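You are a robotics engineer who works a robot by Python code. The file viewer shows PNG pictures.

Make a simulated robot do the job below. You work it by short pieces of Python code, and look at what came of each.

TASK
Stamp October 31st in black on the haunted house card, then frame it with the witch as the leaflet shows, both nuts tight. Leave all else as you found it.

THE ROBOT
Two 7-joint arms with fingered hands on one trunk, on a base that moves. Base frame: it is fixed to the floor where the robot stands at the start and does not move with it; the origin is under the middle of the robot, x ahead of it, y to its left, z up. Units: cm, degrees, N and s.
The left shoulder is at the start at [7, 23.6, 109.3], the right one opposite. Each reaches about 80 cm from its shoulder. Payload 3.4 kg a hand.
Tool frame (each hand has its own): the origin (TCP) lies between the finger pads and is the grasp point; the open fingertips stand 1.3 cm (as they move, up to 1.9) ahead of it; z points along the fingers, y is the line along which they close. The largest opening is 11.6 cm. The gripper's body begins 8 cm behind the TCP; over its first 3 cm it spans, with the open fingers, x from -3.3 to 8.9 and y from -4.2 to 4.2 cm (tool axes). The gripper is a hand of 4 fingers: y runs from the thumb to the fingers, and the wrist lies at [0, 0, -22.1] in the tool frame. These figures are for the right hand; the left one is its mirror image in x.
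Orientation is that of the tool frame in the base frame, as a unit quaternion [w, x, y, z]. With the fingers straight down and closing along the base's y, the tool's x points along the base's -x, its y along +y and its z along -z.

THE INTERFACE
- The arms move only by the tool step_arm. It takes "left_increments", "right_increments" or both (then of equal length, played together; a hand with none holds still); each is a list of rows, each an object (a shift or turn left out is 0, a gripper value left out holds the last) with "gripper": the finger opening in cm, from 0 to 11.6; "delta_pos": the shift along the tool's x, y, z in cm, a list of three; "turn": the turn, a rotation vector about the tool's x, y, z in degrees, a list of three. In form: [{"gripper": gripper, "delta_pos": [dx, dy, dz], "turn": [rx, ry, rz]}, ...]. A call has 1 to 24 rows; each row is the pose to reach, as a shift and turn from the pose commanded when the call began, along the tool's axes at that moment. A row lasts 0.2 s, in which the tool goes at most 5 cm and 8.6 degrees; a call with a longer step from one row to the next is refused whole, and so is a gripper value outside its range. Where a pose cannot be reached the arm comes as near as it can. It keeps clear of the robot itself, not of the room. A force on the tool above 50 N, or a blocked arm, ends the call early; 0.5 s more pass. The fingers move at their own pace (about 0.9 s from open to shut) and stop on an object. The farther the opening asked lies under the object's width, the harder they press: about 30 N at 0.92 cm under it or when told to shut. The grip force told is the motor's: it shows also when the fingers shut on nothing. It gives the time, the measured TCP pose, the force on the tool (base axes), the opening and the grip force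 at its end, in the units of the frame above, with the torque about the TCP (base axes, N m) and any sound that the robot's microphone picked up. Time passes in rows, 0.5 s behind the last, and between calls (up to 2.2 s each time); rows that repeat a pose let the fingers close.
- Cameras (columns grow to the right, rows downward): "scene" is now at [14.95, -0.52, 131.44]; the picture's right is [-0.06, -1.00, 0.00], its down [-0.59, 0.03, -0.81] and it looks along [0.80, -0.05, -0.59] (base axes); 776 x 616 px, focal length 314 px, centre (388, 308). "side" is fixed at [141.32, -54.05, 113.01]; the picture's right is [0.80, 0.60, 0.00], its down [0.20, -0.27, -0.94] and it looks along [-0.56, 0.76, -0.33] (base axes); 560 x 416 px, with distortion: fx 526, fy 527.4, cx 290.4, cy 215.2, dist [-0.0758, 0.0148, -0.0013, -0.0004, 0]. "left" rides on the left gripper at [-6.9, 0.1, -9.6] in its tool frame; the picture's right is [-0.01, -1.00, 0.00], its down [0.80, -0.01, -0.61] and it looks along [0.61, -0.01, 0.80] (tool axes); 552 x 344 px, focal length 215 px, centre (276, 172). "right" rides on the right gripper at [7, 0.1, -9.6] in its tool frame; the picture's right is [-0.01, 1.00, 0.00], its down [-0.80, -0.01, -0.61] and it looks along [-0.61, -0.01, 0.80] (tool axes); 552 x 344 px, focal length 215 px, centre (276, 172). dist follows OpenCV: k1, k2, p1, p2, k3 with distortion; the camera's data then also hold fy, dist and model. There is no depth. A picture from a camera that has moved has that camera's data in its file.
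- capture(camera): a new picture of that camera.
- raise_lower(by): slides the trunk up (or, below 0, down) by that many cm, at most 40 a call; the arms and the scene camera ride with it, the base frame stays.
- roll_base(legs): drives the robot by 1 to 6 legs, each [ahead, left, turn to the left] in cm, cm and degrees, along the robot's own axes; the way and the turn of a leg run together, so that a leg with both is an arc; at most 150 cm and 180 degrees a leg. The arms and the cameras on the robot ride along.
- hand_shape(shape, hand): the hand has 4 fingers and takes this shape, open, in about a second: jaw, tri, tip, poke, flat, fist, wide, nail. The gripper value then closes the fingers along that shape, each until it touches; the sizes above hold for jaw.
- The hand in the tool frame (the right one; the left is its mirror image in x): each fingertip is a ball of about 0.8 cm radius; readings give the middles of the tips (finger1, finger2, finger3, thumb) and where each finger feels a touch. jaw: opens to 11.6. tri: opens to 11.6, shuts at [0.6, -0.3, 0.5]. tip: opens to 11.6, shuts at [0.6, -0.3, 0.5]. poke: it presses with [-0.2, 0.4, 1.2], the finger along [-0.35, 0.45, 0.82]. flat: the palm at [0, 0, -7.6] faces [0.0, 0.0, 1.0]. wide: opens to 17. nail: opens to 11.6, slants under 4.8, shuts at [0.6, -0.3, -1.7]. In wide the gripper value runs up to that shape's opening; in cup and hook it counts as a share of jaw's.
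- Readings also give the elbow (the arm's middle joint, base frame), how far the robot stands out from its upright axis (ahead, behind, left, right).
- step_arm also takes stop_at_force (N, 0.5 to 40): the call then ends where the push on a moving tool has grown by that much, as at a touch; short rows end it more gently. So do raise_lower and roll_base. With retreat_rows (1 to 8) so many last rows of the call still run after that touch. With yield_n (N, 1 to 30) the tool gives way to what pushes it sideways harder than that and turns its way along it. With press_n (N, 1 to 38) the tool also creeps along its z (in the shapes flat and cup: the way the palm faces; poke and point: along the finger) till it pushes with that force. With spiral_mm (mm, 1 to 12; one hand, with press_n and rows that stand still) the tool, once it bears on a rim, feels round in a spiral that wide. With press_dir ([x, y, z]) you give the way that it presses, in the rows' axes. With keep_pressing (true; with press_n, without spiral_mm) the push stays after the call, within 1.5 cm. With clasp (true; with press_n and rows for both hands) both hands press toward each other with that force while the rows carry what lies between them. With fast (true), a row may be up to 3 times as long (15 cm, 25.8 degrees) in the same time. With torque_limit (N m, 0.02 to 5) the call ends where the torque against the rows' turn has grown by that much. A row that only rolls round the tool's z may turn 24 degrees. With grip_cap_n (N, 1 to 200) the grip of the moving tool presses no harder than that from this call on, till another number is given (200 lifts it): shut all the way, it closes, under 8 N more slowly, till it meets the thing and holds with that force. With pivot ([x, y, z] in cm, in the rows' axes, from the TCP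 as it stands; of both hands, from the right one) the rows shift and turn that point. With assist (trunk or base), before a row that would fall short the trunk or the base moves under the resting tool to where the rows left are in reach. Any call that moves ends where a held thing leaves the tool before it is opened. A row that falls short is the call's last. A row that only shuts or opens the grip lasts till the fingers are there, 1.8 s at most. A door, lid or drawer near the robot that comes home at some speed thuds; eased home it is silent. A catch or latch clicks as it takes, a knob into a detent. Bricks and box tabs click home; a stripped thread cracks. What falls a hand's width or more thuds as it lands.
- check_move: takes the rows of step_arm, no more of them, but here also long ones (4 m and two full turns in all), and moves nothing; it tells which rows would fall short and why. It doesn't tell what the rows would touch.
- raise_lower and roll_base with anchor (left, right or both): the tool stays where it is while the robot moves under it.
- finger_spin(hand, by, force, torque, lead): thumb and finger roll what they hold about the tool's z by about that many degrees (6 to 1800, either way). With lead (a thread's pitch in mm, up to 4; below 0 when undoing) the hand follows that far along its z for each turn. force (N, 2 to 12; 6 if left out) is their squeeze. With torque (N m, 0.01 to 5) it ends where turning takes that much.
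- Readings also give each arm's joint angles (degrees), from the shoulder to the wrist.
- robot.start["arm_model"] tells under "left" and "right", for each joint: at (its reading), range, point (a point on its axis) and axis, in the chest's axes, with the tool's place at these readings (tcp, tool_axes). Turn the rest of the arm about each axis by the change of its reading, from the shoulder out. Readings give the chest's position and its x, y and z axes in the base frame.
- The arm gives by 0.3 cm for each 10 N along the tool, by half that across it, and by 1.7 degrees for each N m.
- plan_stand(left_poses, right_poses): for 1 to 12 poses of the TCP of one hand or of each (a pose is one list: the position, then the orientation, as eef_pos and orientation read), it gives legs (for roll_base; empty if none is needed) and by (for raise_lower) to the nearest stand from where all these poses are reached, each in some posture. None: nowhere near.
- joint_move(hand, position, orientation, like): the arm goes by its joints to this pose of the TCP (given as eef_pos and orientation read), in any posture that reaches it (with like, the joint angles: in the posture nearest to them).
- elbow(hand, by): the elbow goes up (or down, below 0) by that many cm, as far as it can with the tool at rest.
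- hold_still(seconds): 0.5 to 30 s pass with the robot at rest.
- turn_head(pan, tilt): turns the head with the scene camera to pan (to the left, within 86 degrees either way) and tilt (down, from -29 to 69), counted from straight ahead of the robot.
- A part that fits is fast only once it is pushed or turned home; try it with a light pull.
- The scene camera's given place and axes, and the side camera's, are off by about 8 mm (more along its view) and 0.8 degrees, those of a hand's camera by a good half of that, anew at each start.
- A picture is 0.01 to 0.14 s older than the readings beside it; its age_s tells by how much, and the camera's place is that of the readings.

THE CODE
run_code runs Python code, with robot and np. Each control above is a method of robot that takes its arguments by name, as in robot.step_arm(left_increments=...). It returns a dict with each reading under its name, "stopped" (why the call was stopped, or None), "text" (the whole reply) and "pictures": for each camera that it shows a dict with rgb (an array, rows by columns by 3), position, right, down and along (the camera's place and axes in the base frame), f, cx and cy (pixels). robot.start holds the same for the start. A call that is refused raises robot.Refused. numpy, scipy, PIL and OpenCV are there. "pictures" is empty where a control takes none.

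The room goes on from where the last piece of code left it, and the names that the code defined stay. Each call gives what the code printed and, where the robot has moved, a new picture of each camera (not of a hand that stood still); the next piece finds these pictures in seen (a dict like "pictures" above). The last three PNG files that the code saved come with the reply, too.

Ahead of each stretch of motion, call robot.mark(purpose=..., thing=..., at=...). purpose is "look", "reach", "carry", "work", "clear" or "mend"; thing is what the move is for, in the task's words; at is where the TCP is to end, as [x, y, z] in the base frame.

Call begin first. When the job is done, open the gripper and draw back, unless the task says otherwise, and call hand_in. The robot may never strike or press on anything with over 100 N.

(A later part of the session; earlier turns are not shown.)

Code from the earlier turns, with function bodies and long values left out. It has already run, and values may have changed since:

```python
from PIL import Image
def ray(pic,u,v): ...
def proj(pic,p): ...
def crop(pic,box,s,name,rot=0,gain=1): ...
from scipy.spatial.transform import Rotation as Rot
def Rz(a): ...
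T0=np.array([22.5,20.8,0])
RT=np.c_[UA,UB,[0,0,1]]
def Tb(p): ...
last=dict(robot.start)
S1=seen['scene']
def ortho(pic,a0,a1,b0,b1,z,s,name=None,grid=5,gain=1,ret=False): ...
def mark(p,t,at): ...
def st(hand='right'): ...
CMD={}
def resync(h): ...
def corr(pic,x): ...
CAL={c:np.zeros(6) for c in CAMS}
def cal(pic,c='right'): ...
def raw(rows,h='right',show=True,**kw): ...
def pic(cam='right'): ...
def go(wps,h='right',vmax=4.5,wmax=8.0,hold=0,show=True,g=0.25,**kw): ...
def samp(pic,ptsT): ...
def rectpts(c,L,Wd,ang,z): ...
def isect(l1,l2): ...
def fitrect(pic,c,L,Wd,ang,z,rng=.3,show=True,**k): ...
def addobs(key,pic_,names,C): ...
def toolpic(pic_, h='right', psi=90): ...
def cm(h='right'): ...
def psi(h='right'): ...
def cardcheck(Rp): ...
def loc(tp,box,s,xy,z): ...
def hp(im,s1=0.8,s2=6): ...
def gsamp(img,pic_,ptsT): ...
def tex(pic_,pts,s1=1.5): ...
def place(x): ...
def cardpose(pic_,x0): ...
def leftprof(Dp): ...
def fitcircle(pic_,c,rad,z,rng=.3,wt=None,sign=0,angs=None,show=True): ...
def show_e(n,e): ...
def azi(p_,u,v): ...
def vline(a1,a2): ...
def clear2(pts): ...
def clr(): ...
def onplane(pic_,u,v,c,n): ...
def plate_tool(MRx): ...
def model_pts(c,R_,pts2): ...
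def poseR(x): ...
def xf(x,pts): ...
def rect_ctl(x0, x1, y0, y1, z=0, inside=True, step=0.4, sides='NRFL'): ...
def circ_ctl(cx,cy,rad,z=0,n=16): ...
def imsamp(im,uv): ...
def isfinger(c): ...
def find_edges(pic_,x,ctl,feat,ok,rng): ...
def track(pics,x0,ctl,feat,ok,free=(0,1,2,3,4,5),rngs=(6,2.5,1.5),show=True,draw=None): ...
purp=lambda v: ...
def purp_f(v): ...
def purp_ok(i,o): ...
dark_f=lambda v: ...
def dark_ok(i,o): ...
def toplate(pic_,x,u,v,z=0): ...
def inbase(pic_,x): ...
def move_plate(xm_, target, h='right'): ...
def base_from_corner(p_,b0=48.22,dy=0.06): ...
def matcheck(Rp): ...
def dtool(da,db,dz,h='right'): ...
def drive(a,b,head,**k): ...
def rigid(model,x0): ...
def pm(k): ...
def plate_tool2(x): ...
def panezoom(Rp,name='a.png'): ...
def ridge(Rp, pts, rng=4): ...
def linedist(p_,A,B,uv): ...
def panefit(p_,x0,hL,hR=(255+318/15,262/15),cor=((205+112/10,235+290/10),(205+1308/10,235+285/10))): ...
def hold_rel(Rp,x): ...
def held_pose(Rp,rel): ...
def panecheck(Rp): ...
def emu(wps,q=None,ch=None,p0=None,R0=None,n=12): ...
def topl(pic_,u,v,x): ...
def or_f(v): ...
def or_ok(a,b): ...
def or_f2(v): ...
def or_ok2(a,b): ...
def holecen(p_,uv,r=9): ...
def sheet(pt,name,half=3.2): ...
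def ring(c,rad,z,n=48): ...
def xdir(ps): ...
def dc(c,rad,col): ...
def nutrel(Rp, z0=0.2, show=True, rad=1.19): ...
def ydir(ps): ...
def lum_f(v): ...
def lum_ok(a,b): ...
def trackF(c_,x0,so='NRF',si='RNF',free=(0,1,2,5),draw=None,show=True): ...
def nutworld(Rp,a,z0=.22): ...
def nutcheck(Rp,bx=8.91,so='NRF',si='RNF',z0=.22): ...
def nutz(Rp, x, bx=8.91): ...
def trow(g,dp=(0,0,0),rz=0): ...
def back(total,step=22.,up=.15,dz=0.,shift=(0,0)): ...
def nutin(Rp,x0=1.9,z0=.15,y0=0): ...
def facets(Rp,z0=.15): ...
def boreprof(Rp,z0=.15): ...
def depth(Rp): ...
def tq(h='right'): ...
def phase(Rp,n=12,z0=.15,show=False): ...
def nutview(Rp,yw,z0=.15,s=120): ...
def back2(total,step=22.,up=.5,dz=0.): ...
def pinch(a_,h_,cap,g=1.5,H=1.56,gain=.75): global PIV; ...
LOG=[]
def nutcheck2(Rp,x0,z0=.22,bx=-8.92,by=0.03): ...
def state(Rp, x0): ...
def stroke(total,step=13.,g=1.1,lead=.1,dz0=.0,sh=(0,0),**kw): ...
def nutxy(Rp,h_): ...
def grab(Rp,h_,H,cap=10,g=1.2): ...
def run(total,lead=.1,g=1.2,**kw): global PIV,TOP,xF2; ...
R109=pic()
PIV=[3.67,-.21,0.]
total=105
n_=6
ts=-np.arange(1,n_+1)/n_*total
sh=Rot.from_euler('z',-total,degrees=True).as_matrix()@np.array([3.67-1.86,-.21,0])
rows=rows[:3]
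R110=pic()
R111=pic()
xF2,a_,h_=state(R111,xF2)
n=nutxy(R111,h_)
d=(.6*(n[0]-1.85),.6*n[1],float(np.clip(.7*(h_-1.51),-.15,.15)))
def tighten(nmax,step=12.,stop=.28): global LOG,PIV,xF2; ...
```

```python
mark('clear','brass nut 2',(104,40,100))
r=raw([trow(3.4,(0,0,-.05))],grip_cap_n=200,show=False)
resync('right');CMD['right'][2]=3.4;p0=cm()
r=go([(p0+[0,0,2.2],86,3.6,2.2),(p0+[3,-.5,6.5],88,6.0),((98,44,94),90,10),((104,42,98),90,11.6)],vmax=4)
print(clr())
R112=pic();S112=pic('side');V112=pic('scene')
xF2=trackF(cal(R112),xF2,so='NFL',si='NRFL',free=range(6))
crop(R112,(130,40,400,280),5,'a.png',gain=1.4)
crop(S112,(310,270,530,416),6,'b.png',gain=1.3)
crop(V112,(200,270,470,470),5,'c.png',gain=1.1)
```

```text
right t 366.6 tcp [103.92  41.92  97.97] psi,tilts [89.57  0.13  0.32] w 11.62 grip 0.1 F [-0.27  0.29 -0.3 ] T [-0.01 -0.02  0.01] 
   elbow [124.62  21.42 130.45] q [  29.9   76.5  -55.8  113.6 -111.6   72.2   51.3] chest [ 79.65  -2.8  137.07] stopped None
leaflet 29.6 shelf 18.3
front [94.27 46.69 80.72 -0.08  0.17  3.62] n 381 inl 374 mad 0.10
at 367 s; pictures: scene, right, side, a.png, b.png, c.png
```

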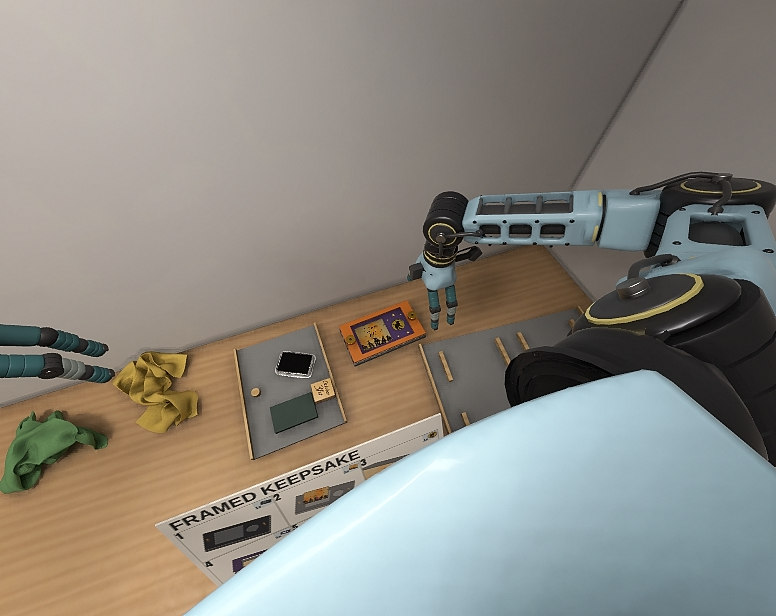

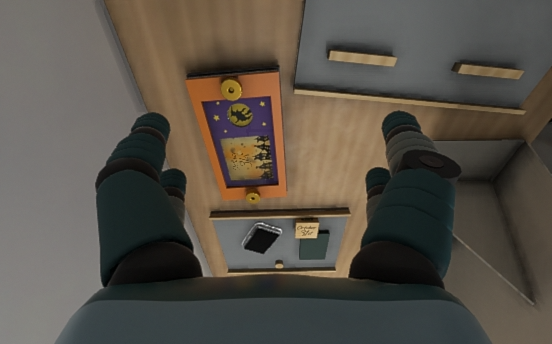

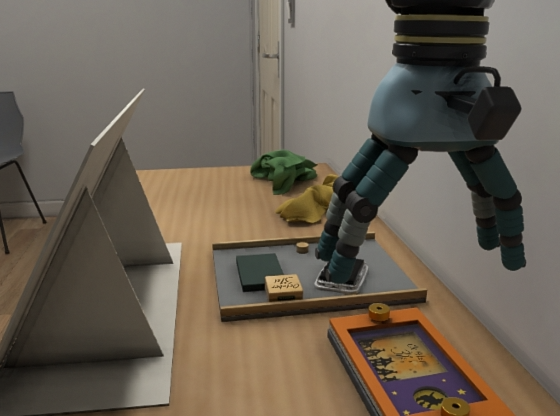

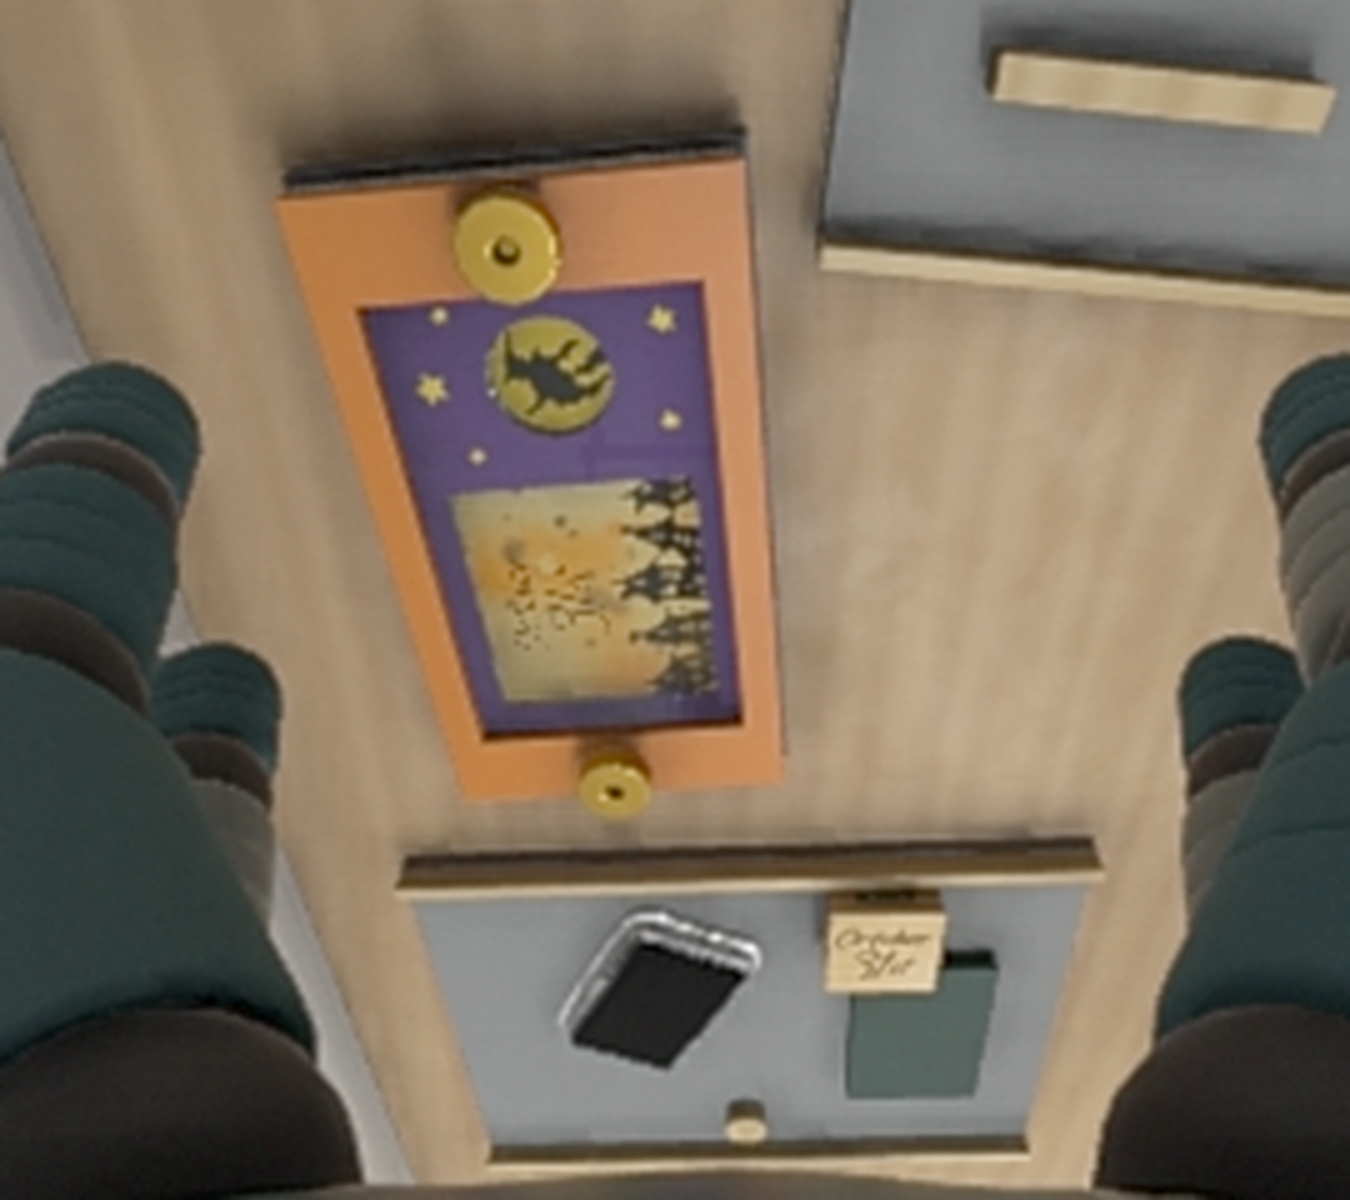

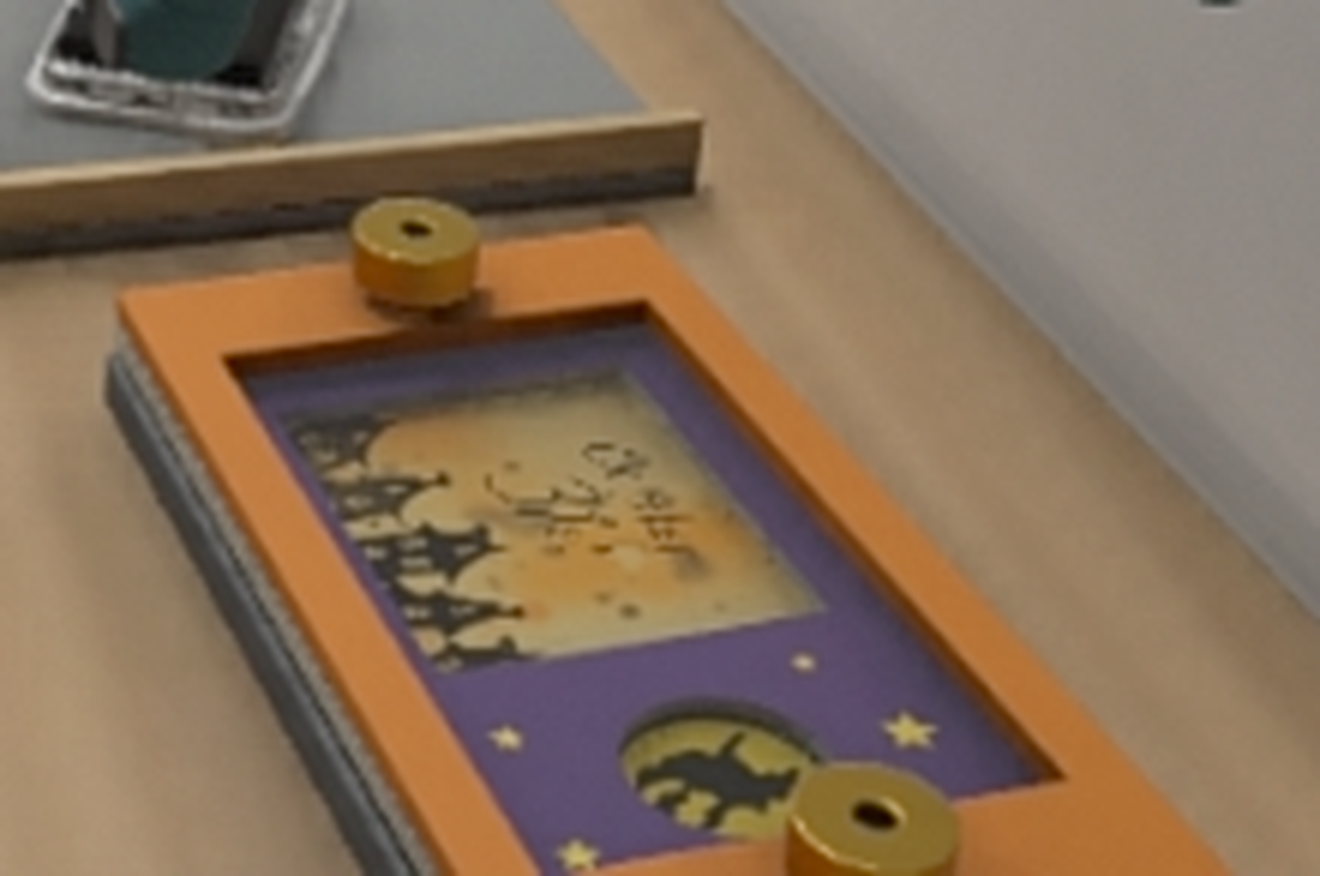

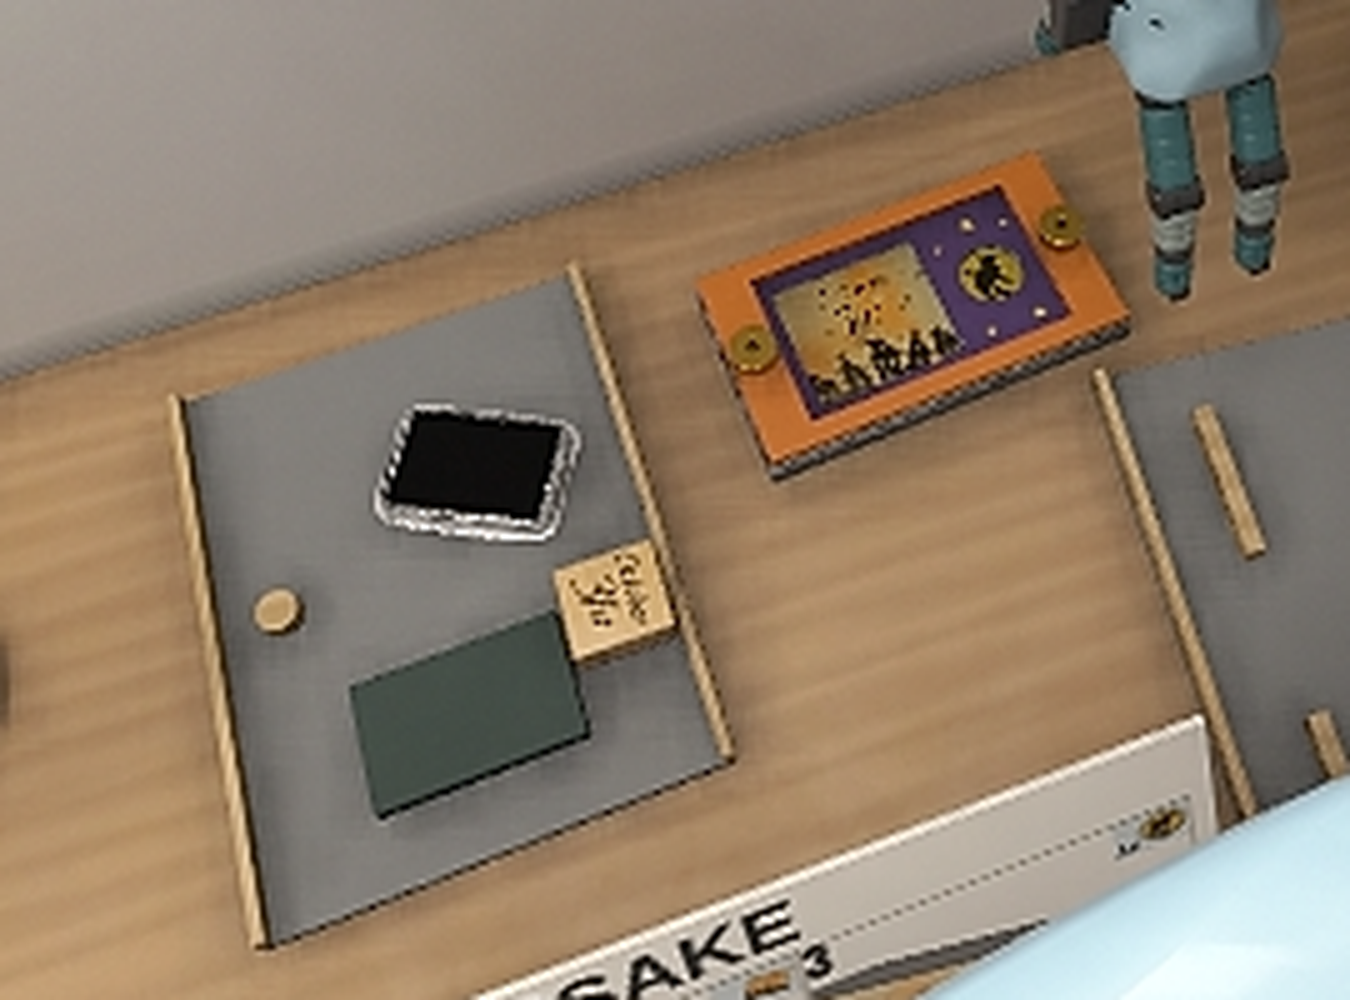

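```python
c112=cal(R112)
for nm,(u,v),bx in(('right',(130+506/5,40+250/5),8.92),('left',(130+616/5,40+792/5),-8.92)):
    o,d=ray(c112,u,v);o=Tb(o);d=d@RT;bo=xf(xF2,[bx,0,0]);t=((bo-o)[:2]@d[:2])/(d[:2]@d[:2]);print(nm,'top above front (hand cam)',(o+t*d)[2]-bo[2])
cs=corr(S112,CAL['side'])
cn=proj(cs,T0+xf(xF2,[[-7.45,-4.49,0],[-7.45,4.49,0],[7.45,4.49,0]])@RT.T);ob_=np.array([(310+222/6,270+357/6),(310+647/6,270+300/6),(310+1064/6,270+776/6)]);print(ob_-cn)
for nm,uv,bx,of in(('left',(379.2,308.1),-8.92,(ob_-cn)[:2].mean(0)),('right',(455.8,405.8),8.92,(ob_-cn)[2])):
    zs=np.arange(1,2,.01);P_=proj(cs,T0+xf(xF2,np.c_[np.full(100,bx),0*zs,zs])@RT.T)+of;print(nm,zs[np.abs(P_[:,1]-uv[1]).argmin()])
crop(S1,(432,492,512,540),12,'a.png',gain=1.2)
ortho(cal(R112),82,106,39,54,80.2,45,'b.png',grid=0,gain=1.4)
```

```text
right top above front (hand cam) 1.3061529329631725
left top above front (hand cam) 1.281517259080971
[[-1.11  1.22]
 [-1.73  1.07]
 [-2.58  0.57]]
left 1.3900000000000003
right 1.3500000000000003
at 367 s; pictures: a.png, b.png
```

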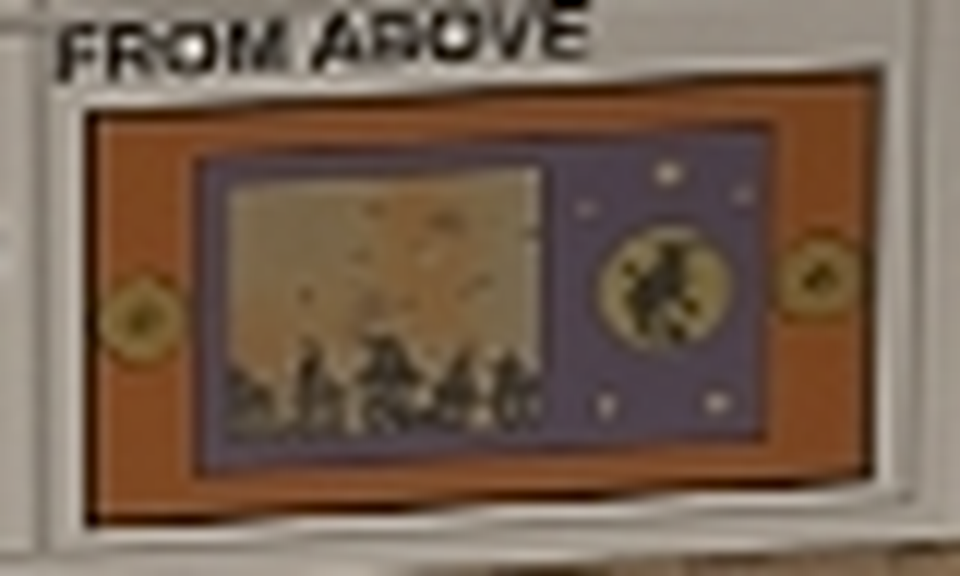

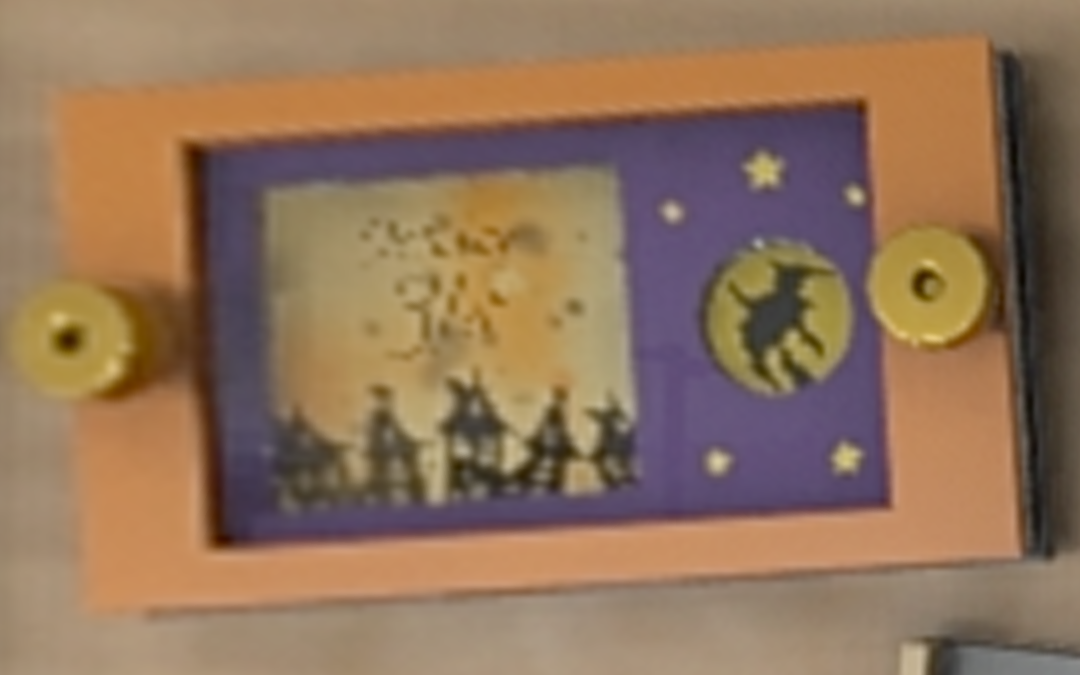

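Request:
hand_in()

```text
Handed in.
```

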